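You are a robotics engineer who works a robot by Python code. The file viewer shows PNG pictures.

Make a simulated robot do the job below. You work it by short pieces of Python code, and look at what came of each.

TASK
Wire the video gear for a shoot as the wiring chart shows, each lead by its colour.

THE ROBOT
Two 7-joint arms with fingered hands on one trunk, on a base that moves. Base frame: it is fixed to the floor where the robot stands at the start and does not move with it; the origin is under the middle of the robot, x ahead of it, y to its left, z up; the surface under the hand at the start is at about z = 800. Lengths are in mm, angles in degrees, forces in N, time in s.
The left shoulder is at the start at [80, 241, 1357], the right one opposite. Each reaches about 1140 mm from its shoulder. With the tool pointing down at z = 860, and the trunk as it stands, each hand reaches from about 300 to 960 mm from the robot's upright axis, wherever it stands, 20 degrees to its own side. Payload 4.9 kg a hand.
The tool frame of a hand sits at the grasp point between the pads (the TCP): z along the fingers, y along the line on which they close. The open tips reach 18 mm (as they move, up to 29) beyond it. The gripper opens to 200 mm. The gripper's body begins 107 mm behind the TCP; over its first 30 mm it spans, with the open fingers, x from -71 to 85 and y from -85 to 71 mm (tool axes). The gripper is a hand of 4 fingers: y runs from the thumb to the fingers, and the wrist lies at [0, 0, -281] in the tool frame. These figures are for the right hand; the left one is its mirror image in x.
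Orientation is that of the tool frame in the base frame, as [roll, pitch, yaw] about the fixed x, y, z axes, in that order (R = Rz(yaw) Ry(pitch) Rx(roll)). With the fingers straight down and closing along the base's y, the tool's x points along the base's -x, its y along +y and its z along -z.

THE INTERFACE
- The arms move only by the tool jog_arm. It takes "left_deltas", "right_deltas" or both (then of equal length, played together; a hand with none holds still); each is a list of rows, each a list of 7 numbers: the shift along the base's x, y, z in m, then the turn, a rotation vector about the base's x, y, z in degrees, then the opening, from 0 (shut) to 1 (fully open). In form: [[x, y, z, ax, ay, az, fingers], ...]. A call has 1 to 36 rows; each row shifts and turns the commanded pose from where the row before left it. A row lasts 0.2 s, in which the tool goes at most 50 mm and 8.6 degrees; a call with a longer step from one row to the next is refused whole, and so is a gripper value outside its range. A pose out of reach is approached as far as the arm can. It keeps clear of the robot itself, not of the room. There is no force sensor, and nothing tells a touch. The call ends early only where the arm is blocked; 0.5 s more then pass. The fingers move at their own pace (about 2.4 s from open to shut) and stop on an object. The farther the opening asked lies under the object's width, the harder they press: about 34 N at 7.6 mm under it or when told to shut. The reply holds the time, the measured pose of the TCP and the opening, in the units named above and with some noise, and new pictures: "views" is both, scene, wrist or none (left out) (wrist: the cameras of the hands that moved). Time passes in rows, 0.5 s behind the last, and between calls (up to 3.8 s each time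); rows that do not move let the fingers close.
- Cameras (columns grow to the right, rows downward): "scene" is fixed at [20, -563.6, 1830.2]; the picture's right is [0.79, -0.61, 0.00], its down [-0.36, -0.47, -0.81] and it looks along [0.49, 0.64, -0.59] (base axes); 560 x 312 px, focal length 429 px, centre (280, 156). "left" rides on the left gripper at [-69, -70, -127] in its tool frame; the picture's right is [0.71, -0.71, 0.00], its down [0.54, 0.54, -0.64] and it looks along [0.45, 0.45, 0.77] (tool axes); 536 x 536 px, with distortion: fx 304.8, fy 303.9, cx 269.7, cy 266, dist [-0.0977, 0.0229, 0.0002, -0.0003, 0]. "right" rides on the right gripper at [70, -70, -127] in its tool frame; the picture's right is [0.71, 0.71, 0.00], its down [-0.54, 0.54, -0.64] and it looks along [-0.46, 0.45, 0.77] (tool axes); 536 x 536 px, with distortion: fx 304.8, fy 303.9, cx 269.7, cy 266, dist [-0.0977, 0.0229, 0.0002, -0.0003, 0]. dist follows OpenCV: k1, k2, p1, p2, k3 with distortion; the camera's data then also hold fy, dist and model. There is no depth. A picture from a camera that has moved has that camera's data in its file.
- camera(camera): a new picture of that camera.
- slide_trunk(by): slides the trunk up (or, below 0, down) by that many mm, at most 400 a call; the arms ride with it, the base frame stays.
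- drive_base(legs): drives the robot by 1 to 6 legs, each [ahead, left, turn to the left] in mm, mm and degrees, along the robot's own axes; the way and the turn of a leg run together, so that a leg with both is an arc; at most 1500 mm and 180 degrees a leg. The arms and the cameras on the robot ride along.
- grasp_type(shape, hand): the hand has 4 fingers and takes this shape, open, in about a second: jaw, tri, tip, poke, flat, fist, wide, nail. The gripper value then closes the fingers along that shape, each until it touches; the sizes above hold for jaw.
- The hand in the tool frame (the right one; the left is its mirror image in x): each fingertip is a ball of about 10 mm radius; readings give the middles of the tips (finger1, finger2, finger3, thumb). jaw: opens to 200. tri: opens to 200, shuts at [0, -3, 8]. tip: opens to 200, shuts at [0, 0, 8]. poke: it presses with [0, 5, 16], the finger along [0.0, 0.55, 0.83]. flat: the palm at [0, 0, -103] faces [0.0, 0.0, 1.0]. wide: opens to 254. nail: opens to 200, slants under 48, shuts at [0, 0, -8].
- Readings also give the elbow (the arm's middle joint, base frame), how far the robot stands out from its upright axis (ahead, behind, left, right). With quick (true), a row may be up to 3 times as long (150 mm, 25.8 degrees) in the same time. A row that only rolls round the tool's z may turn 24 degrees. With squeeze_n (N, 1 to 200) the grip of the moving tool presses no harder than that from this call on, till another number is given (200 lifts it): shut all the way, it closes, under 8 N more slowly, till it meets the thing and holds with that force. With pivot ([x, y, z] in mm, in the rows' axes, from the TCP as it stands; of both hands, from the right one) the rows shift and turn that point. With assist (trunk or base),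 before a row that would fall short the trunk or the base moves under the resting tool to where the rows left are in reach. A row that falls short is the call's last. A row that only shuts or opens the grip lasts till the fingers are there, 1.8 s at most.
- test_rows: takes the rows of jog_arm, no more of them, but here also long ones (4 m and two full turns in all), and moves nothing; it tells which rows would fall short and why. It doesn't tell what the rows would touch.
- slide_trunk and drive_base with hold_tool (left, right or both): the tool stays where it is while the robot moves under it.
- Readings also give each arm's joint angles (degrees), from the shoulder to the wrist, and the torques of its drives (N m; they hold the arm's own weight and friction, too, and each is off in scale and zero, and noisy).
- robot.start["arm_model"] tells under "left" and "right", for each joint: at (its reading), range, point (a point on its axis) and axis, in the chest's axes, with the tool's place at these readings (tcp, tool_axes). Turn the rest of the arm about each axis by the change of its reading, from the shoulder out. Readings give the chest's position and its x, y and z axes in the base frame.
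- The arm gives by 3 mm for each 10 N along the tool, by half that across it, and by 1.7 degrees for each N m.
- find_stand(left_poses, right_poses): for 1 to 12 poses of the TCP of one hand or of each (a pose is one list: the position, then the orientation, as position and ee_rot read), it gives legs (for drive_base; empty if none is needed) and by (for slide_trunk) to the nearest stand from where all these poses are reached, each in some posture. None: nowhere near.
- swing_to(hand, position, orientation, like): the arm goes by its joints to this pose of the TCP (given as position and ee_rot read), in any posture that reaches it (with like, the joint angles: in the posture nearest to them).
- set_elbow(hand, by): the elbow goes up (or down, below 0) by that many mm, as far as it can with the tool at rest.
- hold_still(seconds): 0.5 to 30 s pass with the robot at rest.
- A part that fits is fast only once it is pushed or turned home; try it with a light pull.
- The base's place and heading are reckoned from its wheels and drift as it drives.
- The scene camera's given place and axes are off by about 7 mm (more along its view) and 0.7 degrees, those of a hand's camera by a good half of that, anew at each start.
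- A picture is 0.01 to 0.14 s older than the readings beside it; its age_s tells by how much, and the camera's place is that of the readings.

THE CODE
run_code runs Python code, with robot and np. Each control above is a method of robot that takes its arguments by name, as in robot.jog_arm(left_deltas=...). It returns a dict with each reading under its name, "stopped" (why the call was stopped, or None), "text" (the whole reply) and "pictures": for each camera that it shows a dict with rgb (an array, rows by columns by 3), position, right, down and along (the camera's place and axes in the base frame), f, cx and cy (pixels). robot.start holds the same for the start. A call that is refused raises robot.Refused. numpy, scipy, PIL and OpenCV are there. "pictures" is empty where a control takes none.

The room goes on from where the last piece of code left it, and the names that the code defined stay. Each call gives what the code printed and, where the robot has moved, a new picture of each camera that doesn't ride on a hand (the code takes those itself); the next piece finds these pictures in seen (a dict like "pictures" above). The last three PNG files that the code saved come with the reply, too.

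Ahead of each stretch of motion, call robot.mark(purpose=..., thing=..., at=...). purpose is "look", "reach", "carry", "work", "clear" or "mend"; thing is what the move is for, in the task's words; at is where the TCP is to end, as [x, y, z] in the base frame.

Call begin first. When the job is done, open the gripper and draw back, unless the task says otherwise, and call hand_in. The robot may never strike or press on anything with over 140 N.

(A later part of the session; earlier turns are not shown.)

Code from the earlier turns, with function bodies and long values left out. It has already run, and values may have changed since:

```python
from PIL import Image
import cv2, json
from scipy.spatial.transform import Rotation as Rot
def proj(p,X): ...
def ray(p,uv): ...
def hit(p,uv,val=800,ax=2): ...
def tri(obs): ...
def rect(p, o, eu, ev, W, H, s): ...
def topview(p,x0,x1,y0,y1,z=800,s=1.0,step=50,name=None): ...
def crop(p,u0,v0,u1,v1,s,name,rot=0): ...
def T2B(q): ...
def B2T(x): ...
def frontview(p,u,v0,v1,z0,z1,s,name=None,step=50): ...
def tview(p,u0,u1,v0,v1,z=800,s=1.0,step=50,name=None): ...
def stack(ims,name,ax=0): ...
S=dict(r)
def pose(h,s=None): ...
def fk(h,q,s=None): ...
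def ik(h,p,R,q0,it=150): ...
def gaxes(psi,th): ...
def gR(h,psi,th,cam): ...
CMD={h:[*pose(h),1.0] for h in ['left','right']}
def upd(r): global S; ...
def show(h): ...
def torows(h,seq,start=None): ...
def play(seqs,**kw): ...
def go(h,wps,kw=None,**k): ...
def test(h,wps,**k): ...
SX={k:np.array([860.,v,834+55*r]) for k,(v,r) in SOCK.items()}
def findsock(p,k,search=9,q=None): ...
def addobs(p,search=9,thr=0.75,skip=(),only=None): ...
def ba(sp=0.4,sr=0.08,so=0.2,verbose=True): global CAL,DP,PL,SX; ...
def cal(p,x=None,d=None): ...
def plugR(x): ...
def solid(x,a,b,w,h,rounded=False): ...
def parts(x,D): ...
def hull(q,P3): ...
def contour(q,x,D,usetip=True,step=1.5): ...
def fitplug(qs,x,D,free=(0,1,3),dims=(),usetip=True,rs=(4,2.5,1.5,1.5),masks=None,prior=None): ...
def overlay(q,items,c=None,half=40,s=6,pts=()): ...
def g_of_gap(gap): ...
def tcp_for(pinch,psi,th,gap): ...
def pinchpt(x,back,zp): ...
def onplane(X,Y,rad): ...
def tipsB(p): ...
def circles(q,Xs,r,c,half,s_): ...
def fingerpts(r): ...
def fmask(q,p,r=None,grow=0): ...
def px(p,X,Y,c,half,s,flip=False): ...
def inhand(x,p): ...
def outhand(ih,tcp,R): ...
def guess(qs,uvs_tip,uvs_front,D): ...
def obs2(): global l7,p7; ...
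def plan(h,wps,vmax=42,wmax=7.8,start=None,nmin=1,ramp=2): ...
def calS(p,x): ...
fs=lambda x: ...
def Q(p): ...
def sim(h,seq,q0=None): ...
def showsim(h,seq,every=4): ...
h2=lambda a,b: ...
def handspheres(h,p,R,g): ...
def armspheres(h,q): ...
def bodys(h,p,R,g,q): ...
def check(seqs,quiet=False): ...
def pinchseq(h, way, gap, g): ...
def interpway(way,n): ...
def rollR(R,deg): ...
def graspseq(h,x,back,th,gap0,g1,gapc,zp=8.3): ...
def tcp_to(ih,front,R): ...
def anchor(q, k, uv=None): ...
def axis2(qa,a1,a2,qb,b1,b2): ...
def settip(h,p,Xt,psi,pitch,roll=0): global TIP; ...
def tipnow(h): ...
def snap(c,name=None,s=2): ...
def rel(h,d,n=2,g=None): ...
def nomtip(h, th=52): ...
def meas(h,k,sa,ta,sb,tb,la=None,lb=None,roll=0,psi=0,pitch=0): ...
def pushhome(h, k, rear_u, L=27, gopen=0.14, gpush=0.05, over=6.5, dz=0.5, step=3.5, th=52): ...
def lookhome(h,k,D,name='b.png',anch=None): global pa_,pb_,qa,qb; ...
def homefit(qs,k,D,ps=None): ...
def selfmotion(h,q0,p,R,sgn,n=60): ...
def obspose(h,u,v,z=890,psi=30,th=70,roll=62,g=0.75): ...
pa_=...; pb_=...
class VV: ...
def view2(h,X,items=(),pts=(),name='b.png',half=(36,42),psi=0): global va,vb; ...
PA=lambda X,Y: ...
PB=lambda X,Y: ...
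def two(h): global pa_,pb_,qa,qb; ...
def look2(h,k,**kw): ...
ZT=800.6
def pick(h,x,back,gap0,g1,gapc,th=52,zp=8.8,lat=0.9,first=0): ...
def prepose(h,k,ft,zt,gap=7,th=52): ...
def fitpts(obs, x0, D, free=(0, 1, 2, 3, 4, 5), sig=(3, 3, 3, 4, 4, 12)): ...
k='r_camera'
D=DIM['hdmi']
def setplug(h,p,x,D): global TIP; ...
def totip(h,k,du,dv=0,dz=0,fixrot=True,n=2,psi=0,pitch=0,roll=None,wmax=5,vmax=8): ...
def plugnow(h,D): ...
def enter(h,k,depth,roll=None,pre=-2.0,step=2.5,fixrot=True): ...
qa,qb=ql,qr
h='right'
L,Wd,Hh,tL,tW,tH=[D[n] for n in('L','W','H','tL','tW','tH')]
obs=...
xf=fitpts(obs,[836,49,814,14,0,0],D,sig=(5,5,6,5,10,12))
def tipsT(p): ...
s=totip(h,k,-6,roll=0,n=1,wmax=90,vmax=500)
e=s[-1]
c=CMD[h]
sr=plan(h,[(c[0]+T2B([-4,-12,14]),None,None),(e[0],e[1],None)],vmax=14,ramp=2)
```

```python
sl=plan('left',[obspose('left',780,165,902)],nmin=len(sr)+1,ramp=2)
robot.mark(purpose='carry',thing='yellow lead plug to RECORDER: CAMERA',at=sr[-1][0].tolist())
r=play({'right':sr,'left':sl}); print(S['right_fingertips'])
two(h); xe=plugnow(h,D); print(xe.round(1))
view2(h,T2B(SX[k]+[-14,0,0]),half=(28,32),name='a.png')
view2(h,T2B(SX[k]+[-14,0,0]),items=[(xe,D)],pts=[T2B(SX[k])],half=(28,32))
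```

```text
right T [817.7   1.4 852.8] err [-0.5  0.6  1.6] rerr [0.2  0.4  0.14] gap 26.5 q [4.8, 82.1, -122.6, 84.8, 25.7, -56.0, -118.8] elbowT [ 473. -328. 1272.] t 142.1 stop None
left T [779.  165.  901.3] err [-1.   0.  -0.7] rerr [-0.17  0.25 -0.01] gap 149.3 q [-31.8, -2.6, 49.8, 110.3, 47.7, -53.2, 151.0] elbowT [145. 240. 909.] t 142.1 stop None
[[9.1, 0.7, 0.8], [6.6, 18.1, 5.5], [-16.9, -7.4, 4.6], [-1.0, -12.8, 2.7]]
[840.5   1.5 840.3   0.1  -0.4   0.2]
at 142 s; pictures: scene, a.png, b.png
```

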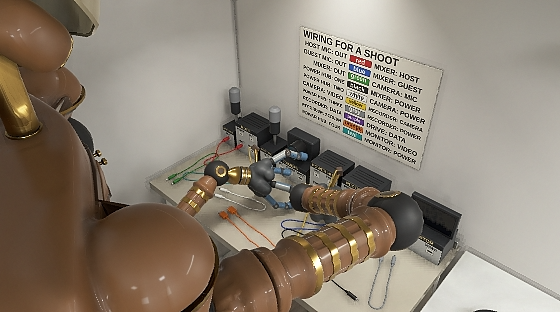

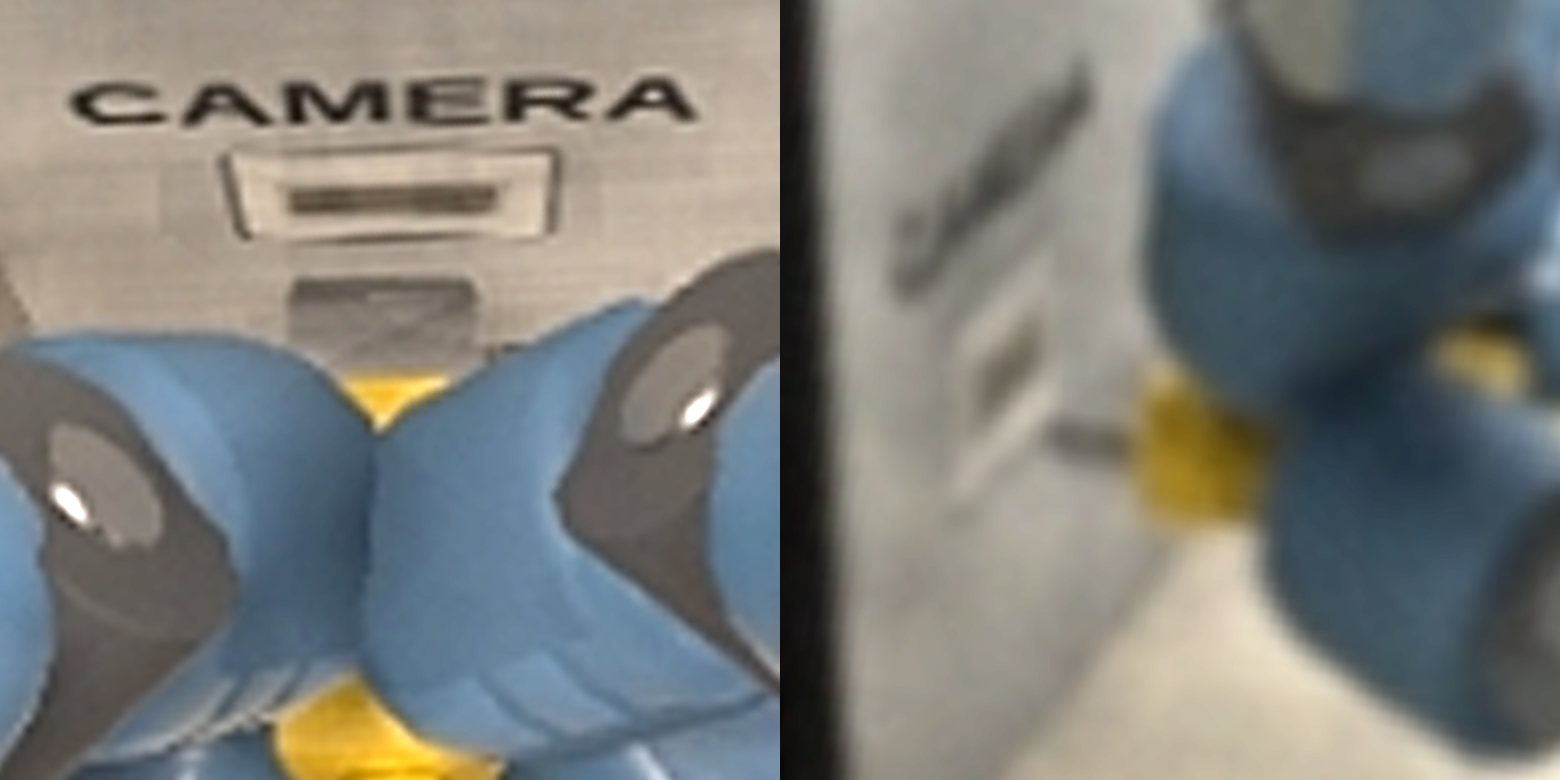

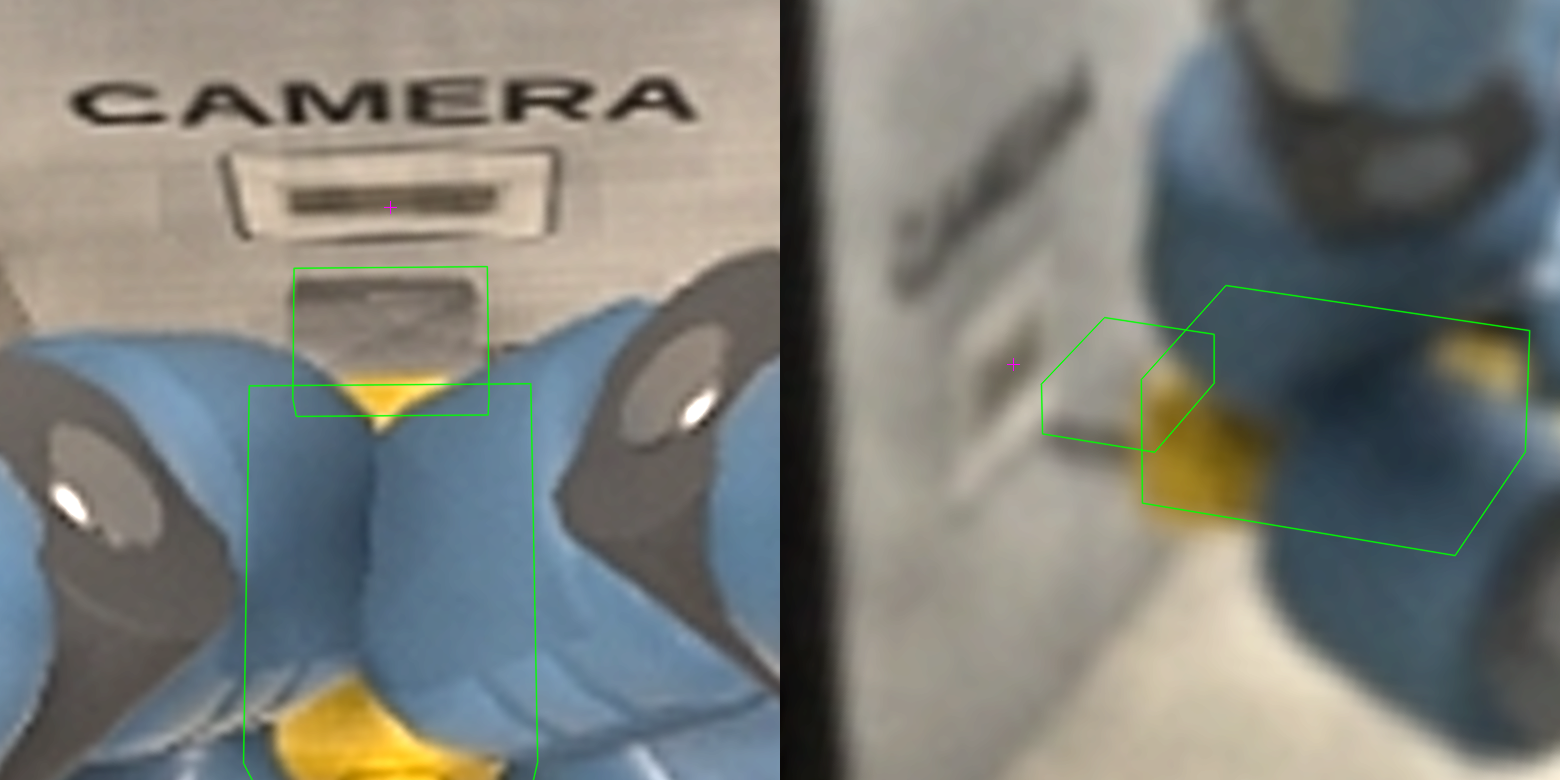

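```python
def avg(c,n=6):
    ps=[snap(c) for i in range(n)]; p=ps[-1]
    p['rgb']=np.clip(np.mean([a['rgb'].astype(np.float32) for a in ps],0)+0.5,0,255).astype(np.uint8)
    for nme in('position','tcp'): p[nme]=np.mean([a[nme] for a in ps],0)
    for nme in('right','down','along'): v=np.mean([a[nme] for a in ps],0); p[nme]=v/np.linalg.norm(v)
    p['R']=Rot.from_matrix(np.array([a['R'] for a in ps])).mean().as_matrix()
    return p
def twoavg(h,n=6):
    global pa_,pb_,qa,qb
    o='right' if h=='left' else 'left'; pa_=avg(h,n);pb_=avg(o,n); qa=Q(pa_);qb=Q(pb_)
def enh(name,lo=60,hi=200):
    im=np.array(Image.open(name)).astype(float); Image.fromarray(np.clip((im-lo)/(hi-lo)*255,0,255).astype(np.uint8)).save(name)
twoavg(h,8)
view2(h,T2B(SX[k]+[-9,0,0]),half=(16,20),name='a.png'); enh('a.png',70,200)
print(B2T(qb['position']).round(),B2T(qa['position']).round())
```

```text
[734. 286. 987.] [ 790.   -3. 1016.]
at 146 s; pictures: a.png
```

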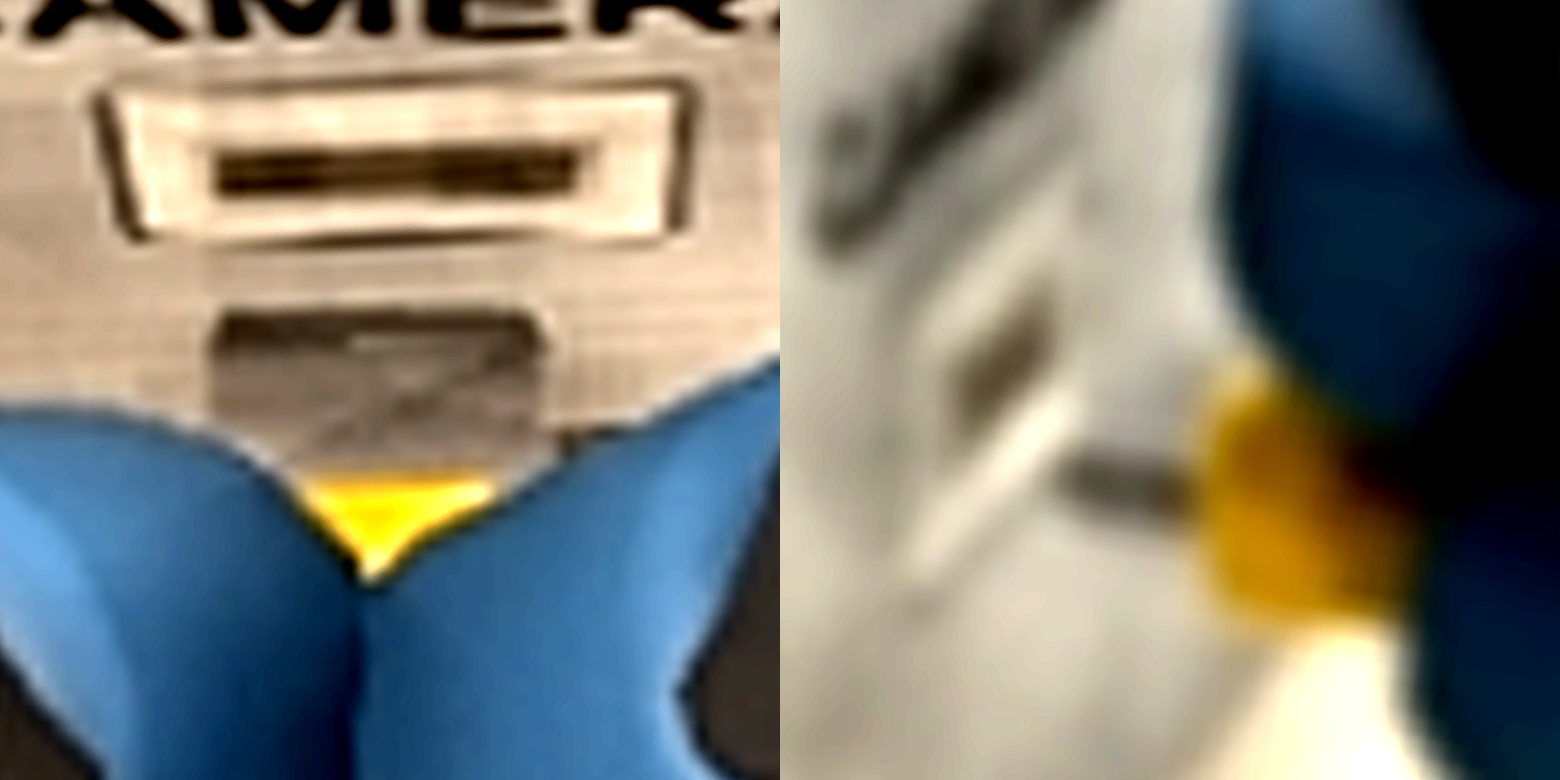

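```python
ql=anchor(qa,k,PA(397,173)); qr=anchor(qb,k,PB(1002,362))
obs=[(ql,PA(378,312),(tL,0,1.3)),(ql,PA(230,314),(tL,6,1.3),(0,1,0)),(ql,PA(525,311),(tL,-6,1.3),(0,1,0)),(ql,PA(315,483),(0,2,Hh/2),(0,1,0)),(ql,PA(485,477),(0,-4,Hh/2),(0,1,0)),
     (qr,PB(1058,477),(tL-0.5,tW/2,0)),(qr,PB(1175,495),(2,tW/2,0),(1,0,0)),(qr,PB(1260,618),(-2,Wd/2,-Hh/2),(1,0,0)),(qr,PB(1203,520),(0,Wd/2,0),(0,0,1))]
xf=fitpts(obs,xe,D,sig=(3,3,3,1,2,5)); print(xf.round(2))
Xt=B2T(T2B(xf[:3])+plugR(xf)[:,0]*tL); print('tip-sock',(Xt-SX[k]).round(2))
print(S['right_fingertips'],pa_['tips'])
```

```text
anchor r_camera [-0.52  0.76] 1.0
anchor r_camera [0.04 0.29] 1.0
res px [ 0.  -0.3 -0.3 -0.4  0.3  0.6 -0.2 -0.  -0.2  0.1 -0.2] sd [0.2 0.3 0.5 0.9 1.2 3. ]
[840.29   2.35 839.08   0.17  -5.97  -0.44]
tip-sock [-5.73  0.79 -2.18]
[[9.1, 0.7, 0.8], [6.6, 18.1, 5.5], [-16.9, -7.4, 4.6], [-1.0, -12.8, 2.7]] [[  9.1   0.7   0.8]
 [  6.6  18.1   5.5]
 [-16.9  -7.4   4.6]
 [ -1.  -12.8   2.7]]
at 146 s; pictures: none, as the robot has not moved
```

```python
Xt_=T2B(Xt)
settip(h,pa_,Xt_,0.3,-4,0)
s=enter(h,k,5,roll=0,pre=-2.0,step=1.8)
print([B2T(a[0]).round(1).tolist() for a in s]); check({h:s})
robot.mark(purpose='work',thing='yellow lead plug into RECORDER: CAMERA',at=s[-1][0].tolist())
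r=play({h:s}); print(S['right_fingertips'])
two(h); xe=plugnow(h,D); print(xe.round(1))
view2(h,T2B(SX[k]+[-9,0,0]),half=(24,28),name='a.png')
```

```text
[[819.5, 0.5, 851.2], [820.9, 0.2, 851.1], [822.7, 0.2, 851.1], [824.4, 0.2, 851.1], [826.2, 0.2, 851.1], [827.9, 0.2, 851.1]]
check 6 rows ikerr 0.0 {'wall': (611.3, ('right', 'pip', 0)), 'back': (144.3, ('right', 'tip', 5)), 'table': (27.7, ('right', 'tip', 1)), 'dev': (4.8, ('right', 'rec', 'tip', 5)), 'arms': (31.2, ('tip', 'base', 1))} {'right': [4.0, 80.0, -123.0, 82.0, 20.0, -57.0, -116.0]}
right T [825.6   1.6 852.4] err [-2.3  1.4  1.3] rerr [-0.11  0.48  0.08] gap 26.5 q [4.3, 80.7, -123.0, 83.8, 20.1, -57.5, -115.9] elbowT [ 473. -324. 1261.] t 147.5 stop None
[[9.2, 1.2, 0.3], [6.6, 18.1, 5.5], [-16.9, -7.4, 4.6], [0.4, -12.6, 2.2]]
[849.1   2.3 839.9  -0.1  -0.1  -0.3]
at 148 s; pictures: scene, a.png
```

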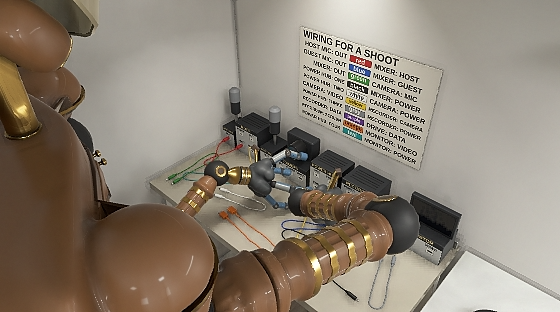

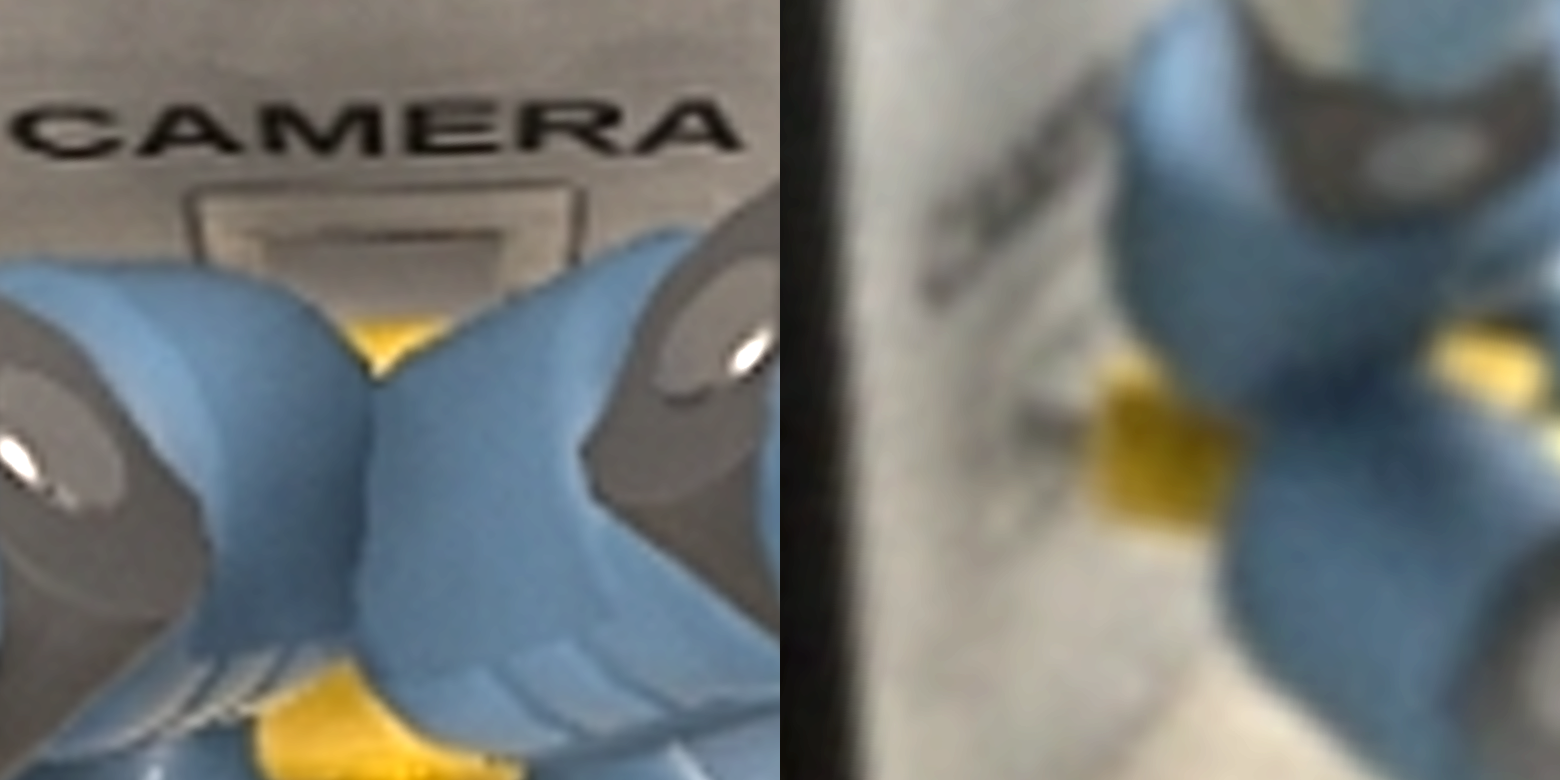

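```python
s=rel(h,[10,0,0],4)
robot.mark(purpose='work',thing='yellow lead plug into RECORDER: CAMERA',at=s[-1][0].tolist())
r=play({h:s}); print(S['right_fingertips'])
two(h); xe=plugnow(h,D); print(xe.round(1))
view2(h,T2B(SX[k]+[-9,0,0]),half=(24,28),name='a.png')
view2(h,T2B(SX[k]+[-9,0,0]),items=[(np.r_[SX[k],0,0,0],D)],half=(24,28))
```

```text
right T [833.6   2.8 853. ] err [-4.3  2.6  1.9] rerr [-0.15  0.36  0.04] gap 26.2 q [3.8, 80.6, -122.8, 82.0, 20.9, -56.3, -116.6] elbowT [ 472. -321. 1263.] t 149.1 stop None
[[9.4, -0.1, 0.7], [5.8, 16.6, 3.0], [-16.3, -6.9, 3.7], [0.3, -11.7, 2.5]]
[857.2   3.5 840.6  -0.1   0.   -0.3]
at 149 s; pictures: scene, a.png, b.png
```

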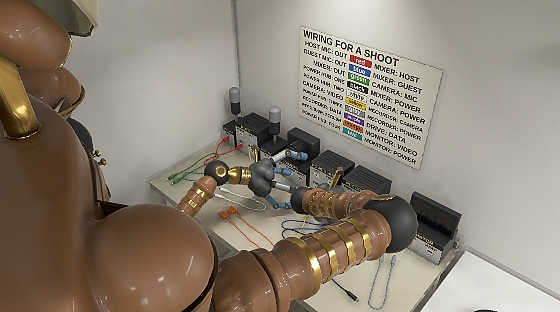

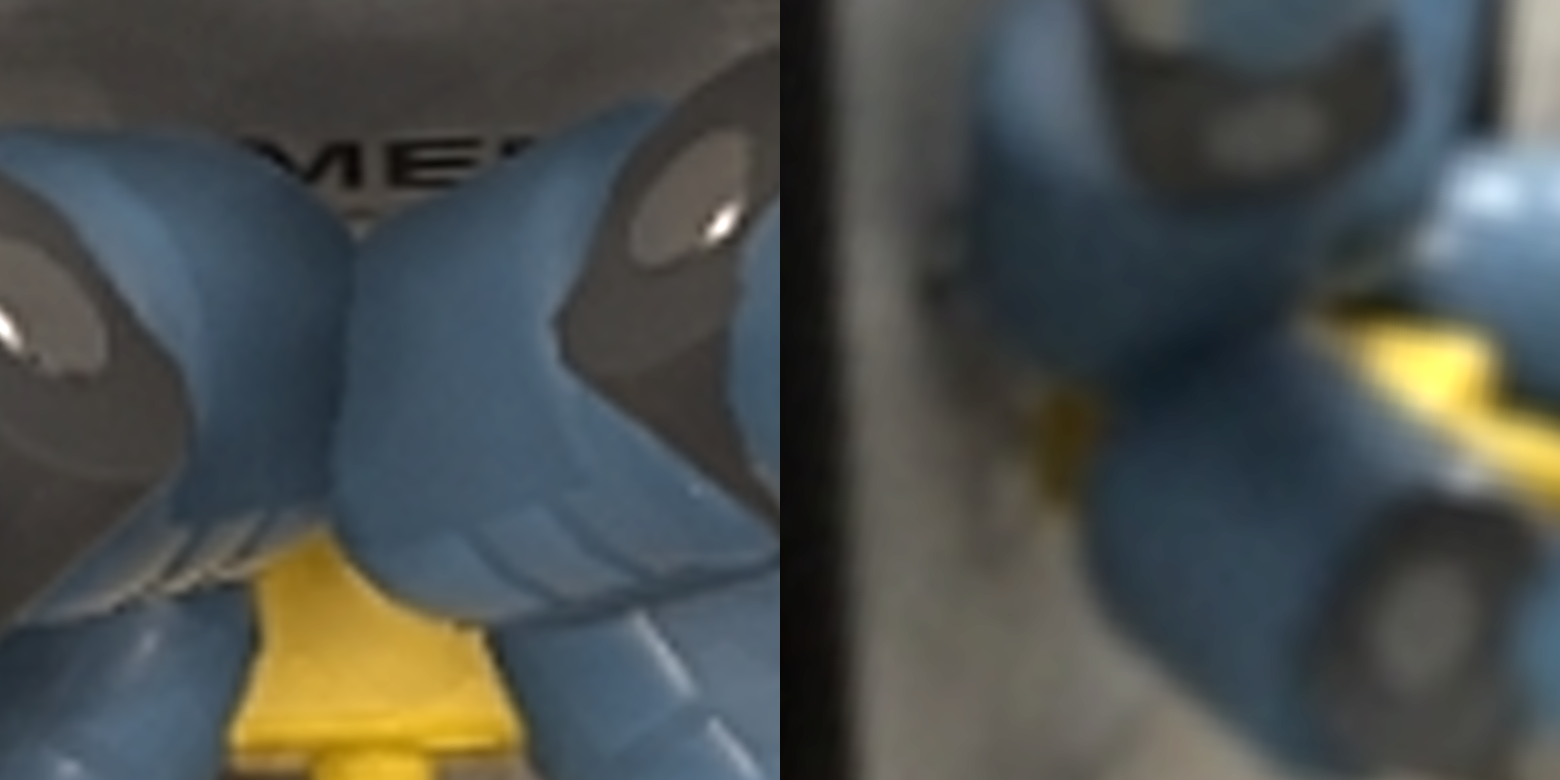

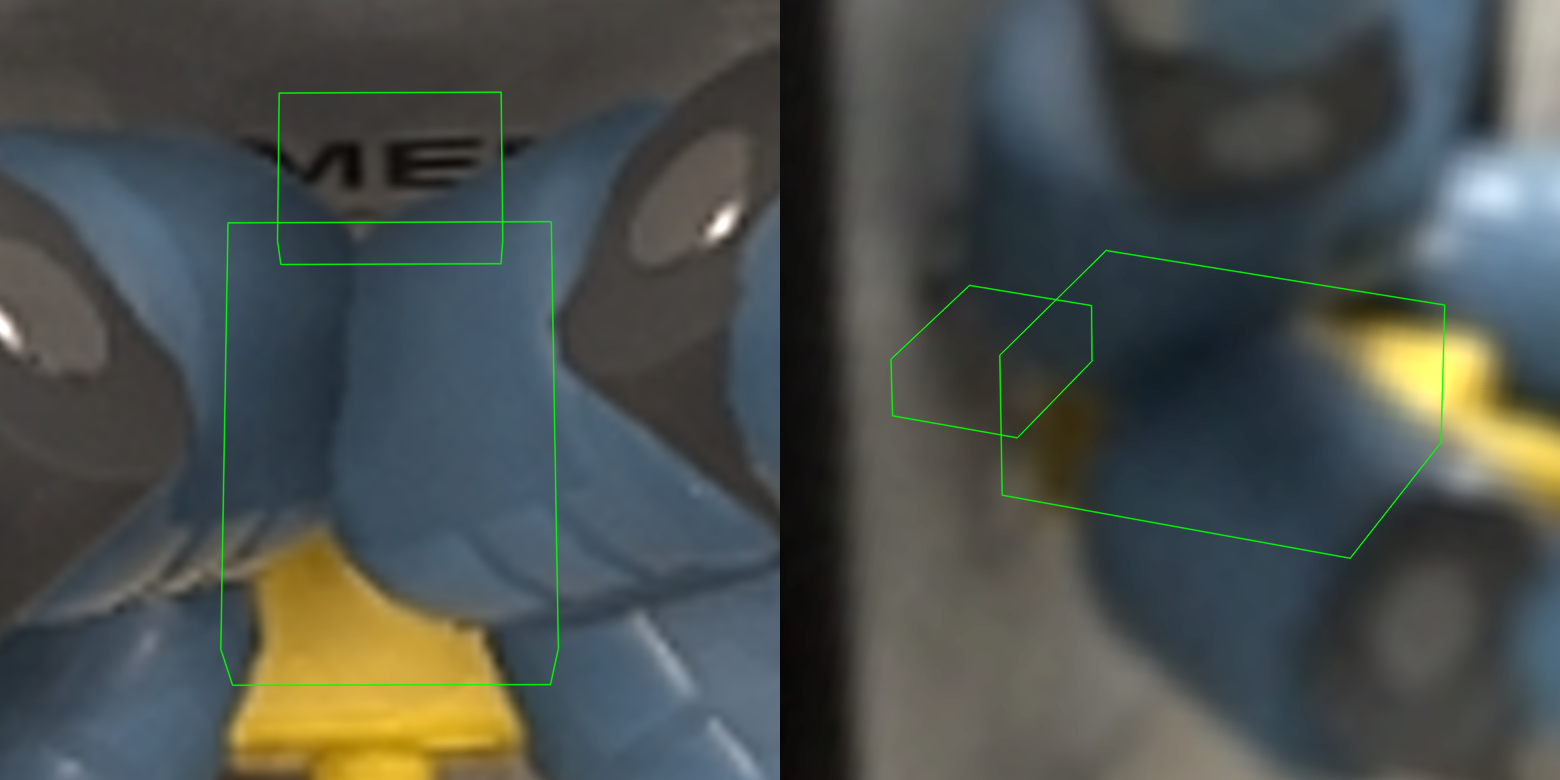

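```python
s=rel(h,[-1,-1,0],2); c=s[-1]
s+=[(c[0]+T2B([6.5,-1.2,-0.5])*(i+1)/3,c[1],c[2]) for i in range(3)]
r=play({h:s},squeeze_n=200); print(S['right_fingertips'])
two(h); print(tipsT(pa_).round(1))
view2(h,T2B(SX[k]+[-14,0,0]),items=[(np.r_[SX[k],0,0,0],D)],half=(28,32))
```

```text
right T [836.5   0.4 853.1] err [-7.   2.4  2.5] rerr [-0.16  0.55  0.23] gap 27.1 q [3.8, 80.7, -122.8, 81.4, 21.2, -55.6, -117.1] elbowT [ 469. -317. 1264.] t 152.7 stop None
[[7.5, 1.2, -1.8], [5.5, 15.6, 4.1], [-14.7, -8.0, 2.9], [-0.4, -10.5, 0.7]]
[[838.1  -5.6 857.7]
 [835.8 -14.6 845. ]
 [835.2  16.4 847.5]
 [841.2   8.3 858.2]]
at 153 s; pictures: scene, b.png
```

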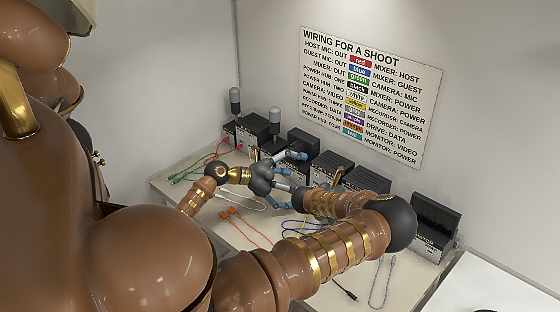

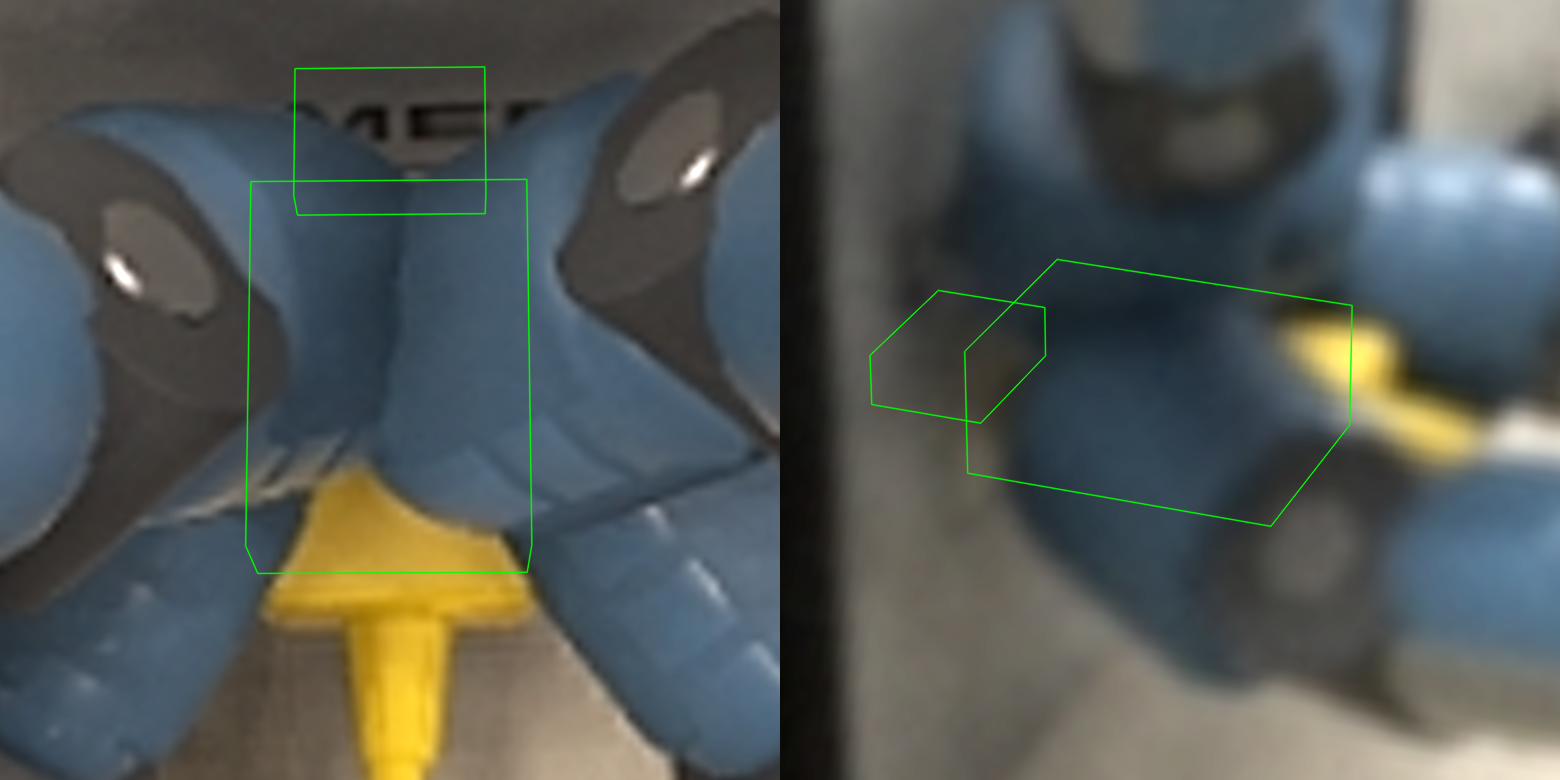

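```python
s=rel(h,[-6,1,1],3)
r=play({h:s},squeeze_n=2); print(S['right_fingertips'])
two(h); print(tipsT(pa_).round(1))
view2(h,T2B(SX[k]+[-14,0,0]),items=[(np.r_[SX[k],0,0,0],D)],half=(28,32))
```

```text
right T [837.1   0.5 853.7] err [-0.3  1.5  2.1] rerr [0.03 0.28 0.15] gap 27.5 q [4.1, 80.6, -122.8, 82.0, 20.5, -56.2, -116.6] elbowT [ 471. -323. 1262.] t 156.0 stop None
[[14.3, -0.1, 2.4], [4.2, 17.7, 5.0], [-17.6, -6.0, 5.4], [0.9, -13.9, 3.9]]
[[845.7  -9.2 860.2]
 [835.7 -15.  843.1]
 [835.7  17.2 843.9]
 [846.3  10.1 859.5]]
at 156 s; pictures: scene, b.png
```

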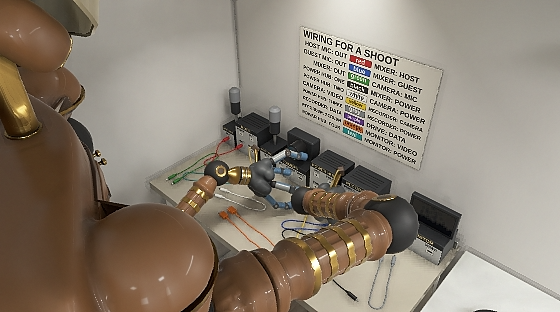

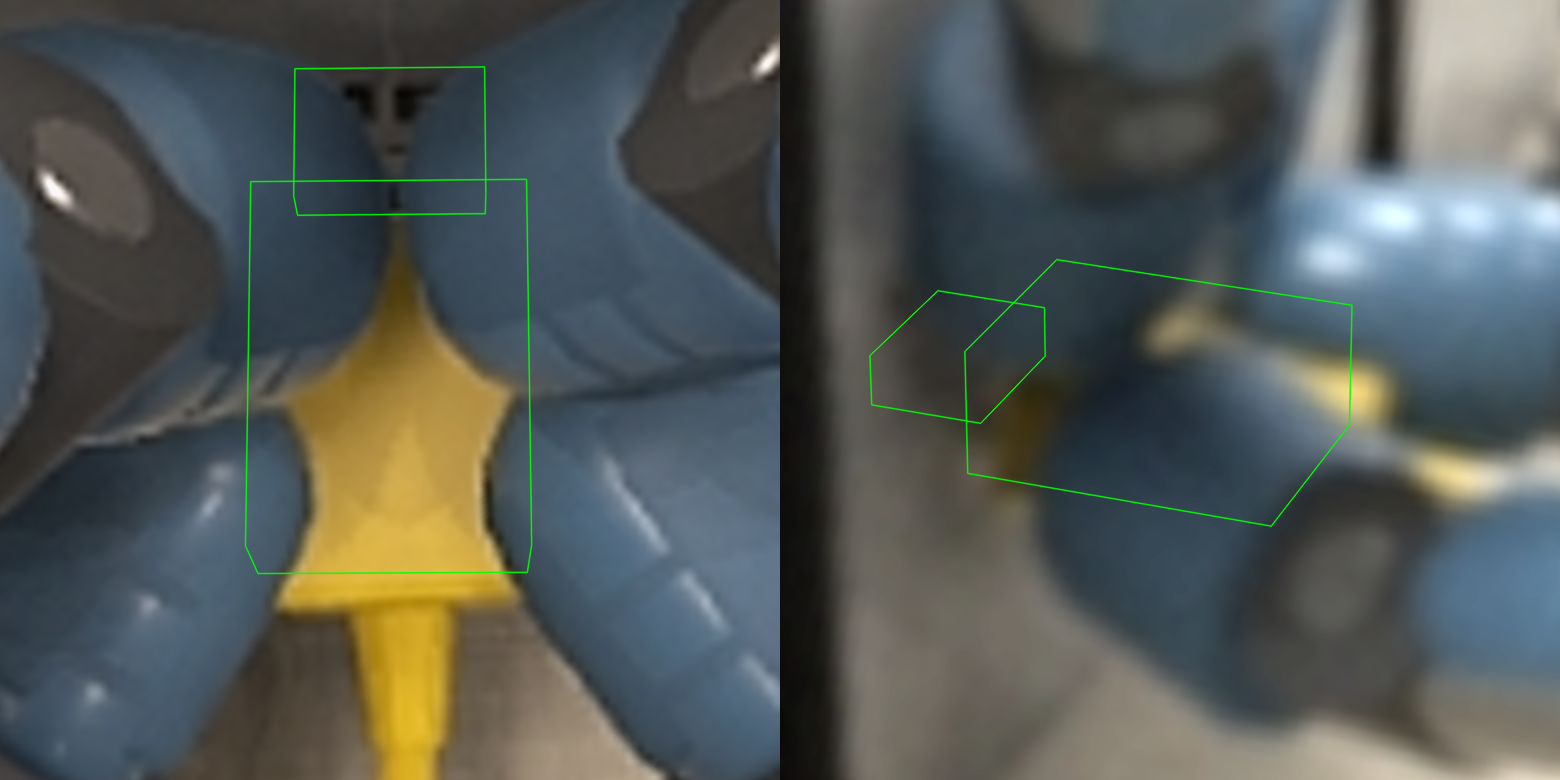

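```python
c=CMD[h]
at=lambda du,dz,g:(c[0]+T2B([du,0.8,dz]),c[1],g)
s=[at(-1,4,0.04),at(-4,8,0.04),at(-12,9,0.04),at(-21,8,0.08)]
robot.mark(purpose='work',thing='yellow lead plug into RECORDER: CAMERA',at=s[-1][0].tolist())
r=play({h:s}); print(S['right_fingertips'])
two(h); print(tipsT(pa_).round(1))
view2(h,T2B(SX[k]+[-14,0,0]),items=[(np.r_[SX[k],0,0,0],D)],half=(28,32))
```

```text
right T [816.5   0.6 861. ] err [0.1 0.8 1.4] rerr [-0.18  0.23  0.19] gap 26.9 q [5.3, 81.4, -122.8, 86.5, 19.9, -59.2, -115.6] elbowT [ 472. -333. 1268.] t 157.4 stop None
[[21.6, -0.4, 7.1], [0.3, 22.0, 6.7], [-22.4, 0.0, 7.7], [-0.2, -21.8, 8.2]]
[[832.3 -13.7 868.9]
 [812.9 -15.4 844.9]
 [812.2  16.2 843.7]
 [831.8  16.8 867.8]]
at 158 s; pictures: scene, b.png
```

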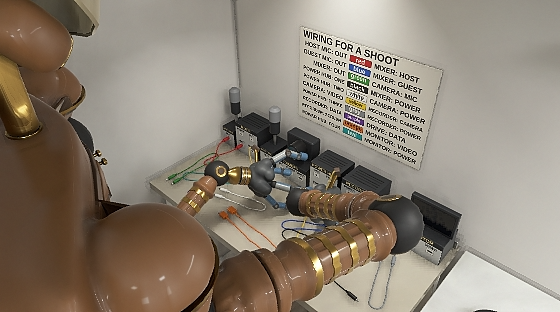

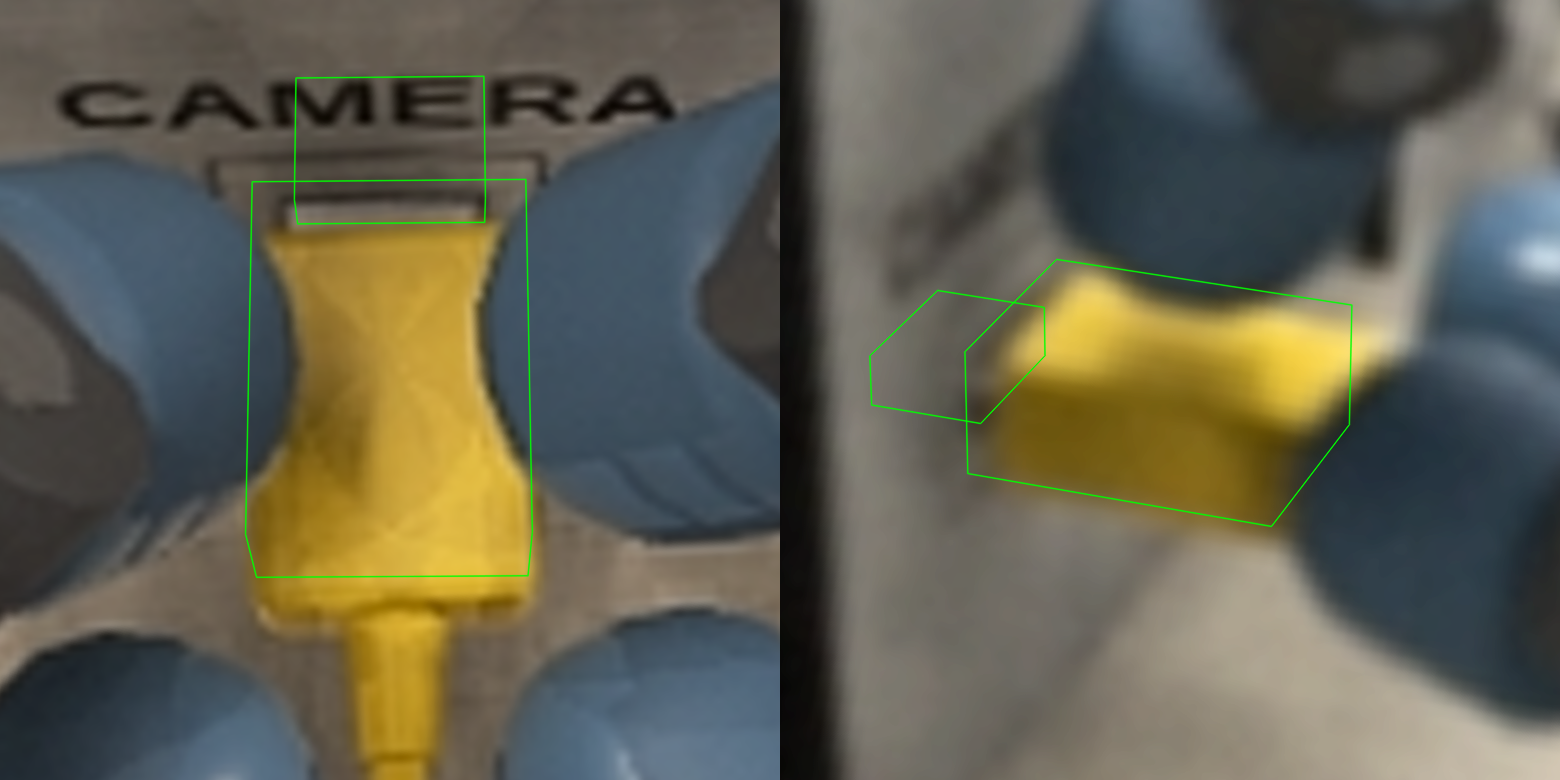

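```python
c=CMD[h]
at=lambda u,v,z,g=0.05:(T2B([u,v,z]),c[1],g)
s=[at(813.5,0.2,854.5),at(814,0.2,852),at(817.5,0,851.8),at(821,-0.5,851.6),at(824.5,-1,851.3),at(827.5,-1.3,851)]
r=play({h:s},squeeze_n=200); print(S['right_fingertips'])
two(h); print(tipsT(pa_).round(1))
view2(h,T2B(SX[k]+[-14,0,0]),items=[(np.r_[SX[k],0,0,0],D)],half=(28,32))
```

```text
right T [820.2   1.6 851.3] err [-7.3  2.9  0.3] rerr [-0.13  0.87  0.16] gap 10.0 q [4.7, 80.6, -122.9, 84.4, 20.4, -57.6, -116.2] elbowT [ 468. -329. 1260.] t 159.5 stop None
[[15.0, -0.2, 8.0], [-2.0, 16.4, 8.9], [-16.7, 0.4, 9.3], [0.0, -15.8, 7.7]]
[[833.6  -8.4 854.7]
 [819.4  -8.7 835.6]
 [819.5  13.1 836. ]
 [832.8  13.3 855.1]]
at 160 s; pictures: scene, b.png
```

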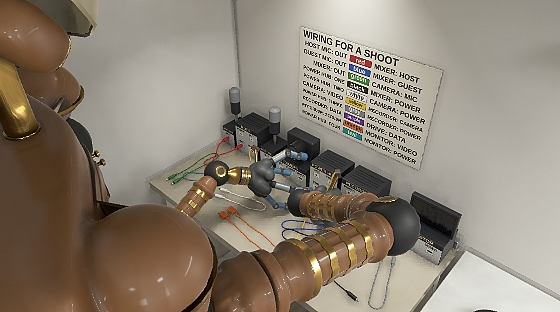

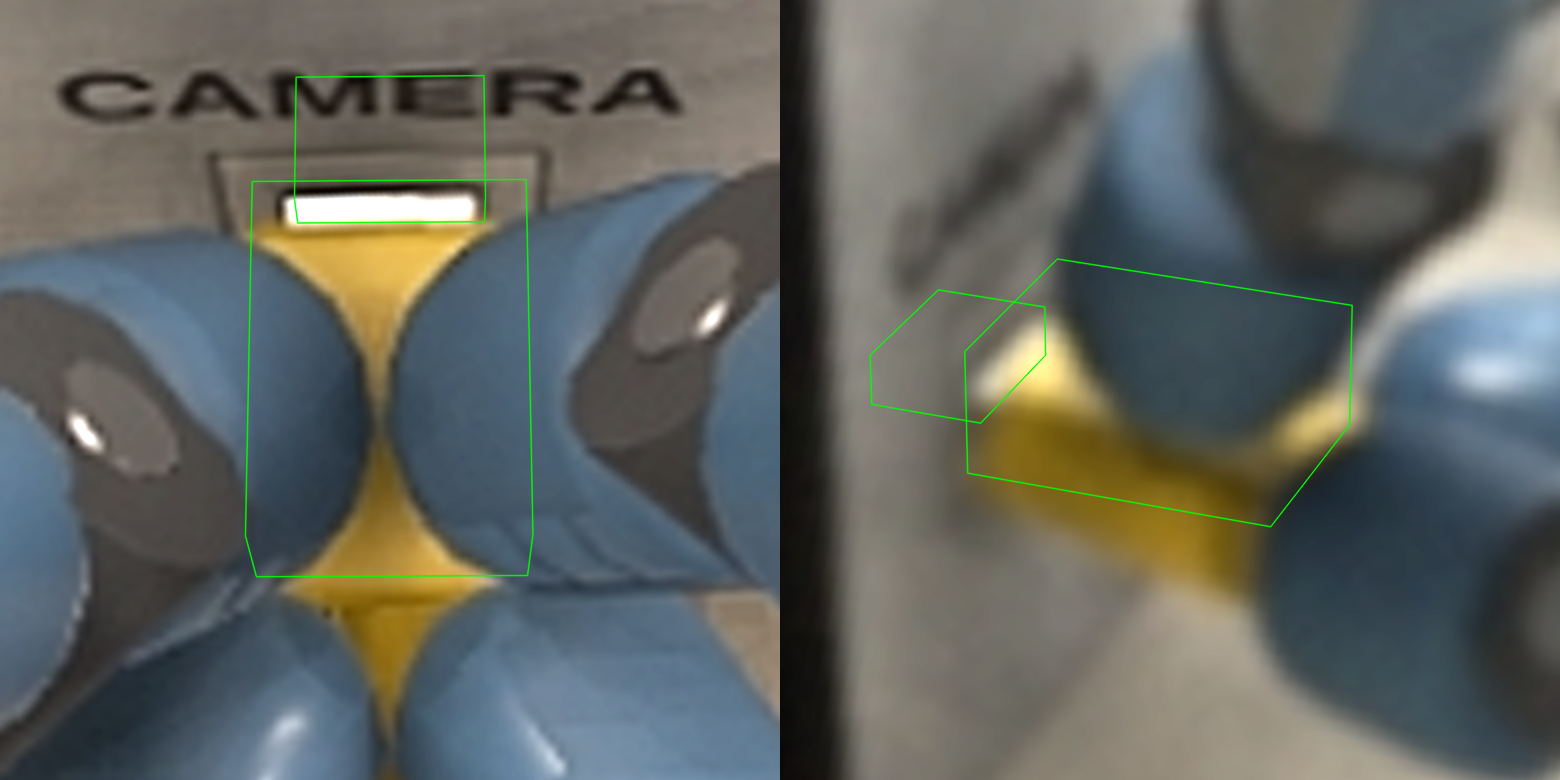

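```python
s=rel(h,[-0.5,0,6],3)
r=play({h:s}); print(S['right_fingertips'])
two(h); print(tipsT(pa_).round(1))
view2(h,T2B(SX[k]+[-14,0,0]),items=[(np.r_[SX[k],0,0,0],D)],half=(28,32))
```

```text
right T [819.6   1.6 857.2] err [-7.4  2.9  0.2] rerr [-0.1  1.   0.3] gap 10.0 q [4.8, 81.1, -122.7, 85.0, 21.1, -57.8, -116.5] elbowT [ 470. -328. 1264.] t 161.2 stop None
[[15.0, -0.2, 8.0], [1.2, 16.6, 7.5], [-15.2, -0.1, 7.4], [0.0, -15.8, 7.7]]
[[833.   -8.3 860.6]
 [819.1 -11.  844.1]
 [818.2  12.3 844.2]
 [832.2  13.3 861. ]]
at 161 s; pictures: scene, b.png
```

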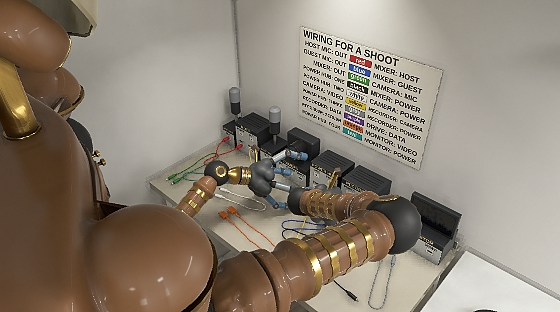

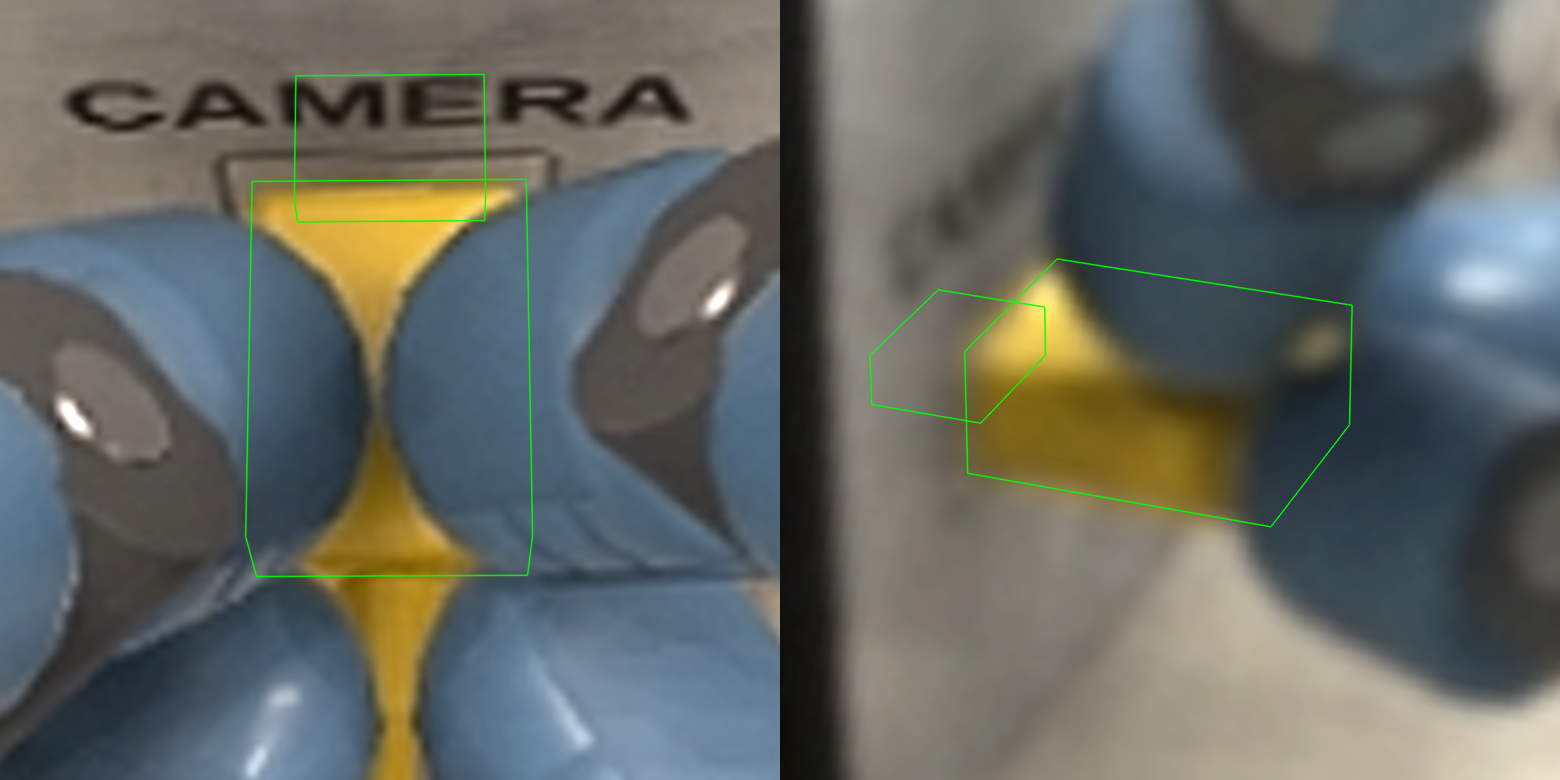

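```python
c=CMD[h]
s=[(c[0]+T2B([-8,1,0]),c[1],0.05),(c[0]+T2B([-16,2,3]),c[1],0.16),(c[0]+T2B([-24,3,16]),c[1],0.22)]
robot.mark(purpose='clear',thing='yellow lead plug',at=s[-1][0].tolist())
r=play({h:s})
two(h)
xh=homefit([qa],k,D)
view2(h,T2B(SX[k]+[-14,0,0]),items=[(np.r_[SX[k],0,0,0],D)],half=(28,32))
stack([cv2.resize(pa_['rgb'],None,fx=1.5,fy=1.5,interpolation=cv2.INTER_CUBIC),cv2.resize(pb_['rgb'],None,fx=1.5,fy=1.5,interpolation=cv2.INTER_CUBIC)],'a.png',1)
x2,_,e=fitplug([qa,qb],[799,127,ZT+5.5,32,0,0],D,free=(0,1,3),usetip=False,masks=[fmask(qa,pa_),fmask(qb,pb_)]); print(x2.round(1),e)
```

```text
right T [802.1   2.7 874. ] err [-0.9  1.   1. ] rerr [-0.18  0.23  0.19] gap 41.5 q [5.7, 82.5, -122.7, 89.7, 20.3, -61.3, -114.8] elbowT [ 472. -335. 1278.] t 162.3 stop None
r_camera depth to flush -1.49 res 0.44
[800.1 126.1 806.1  41.2   0.    0. ] 0.6787541457598626
at 162 s; pictures: scene, b.png, a.png
```

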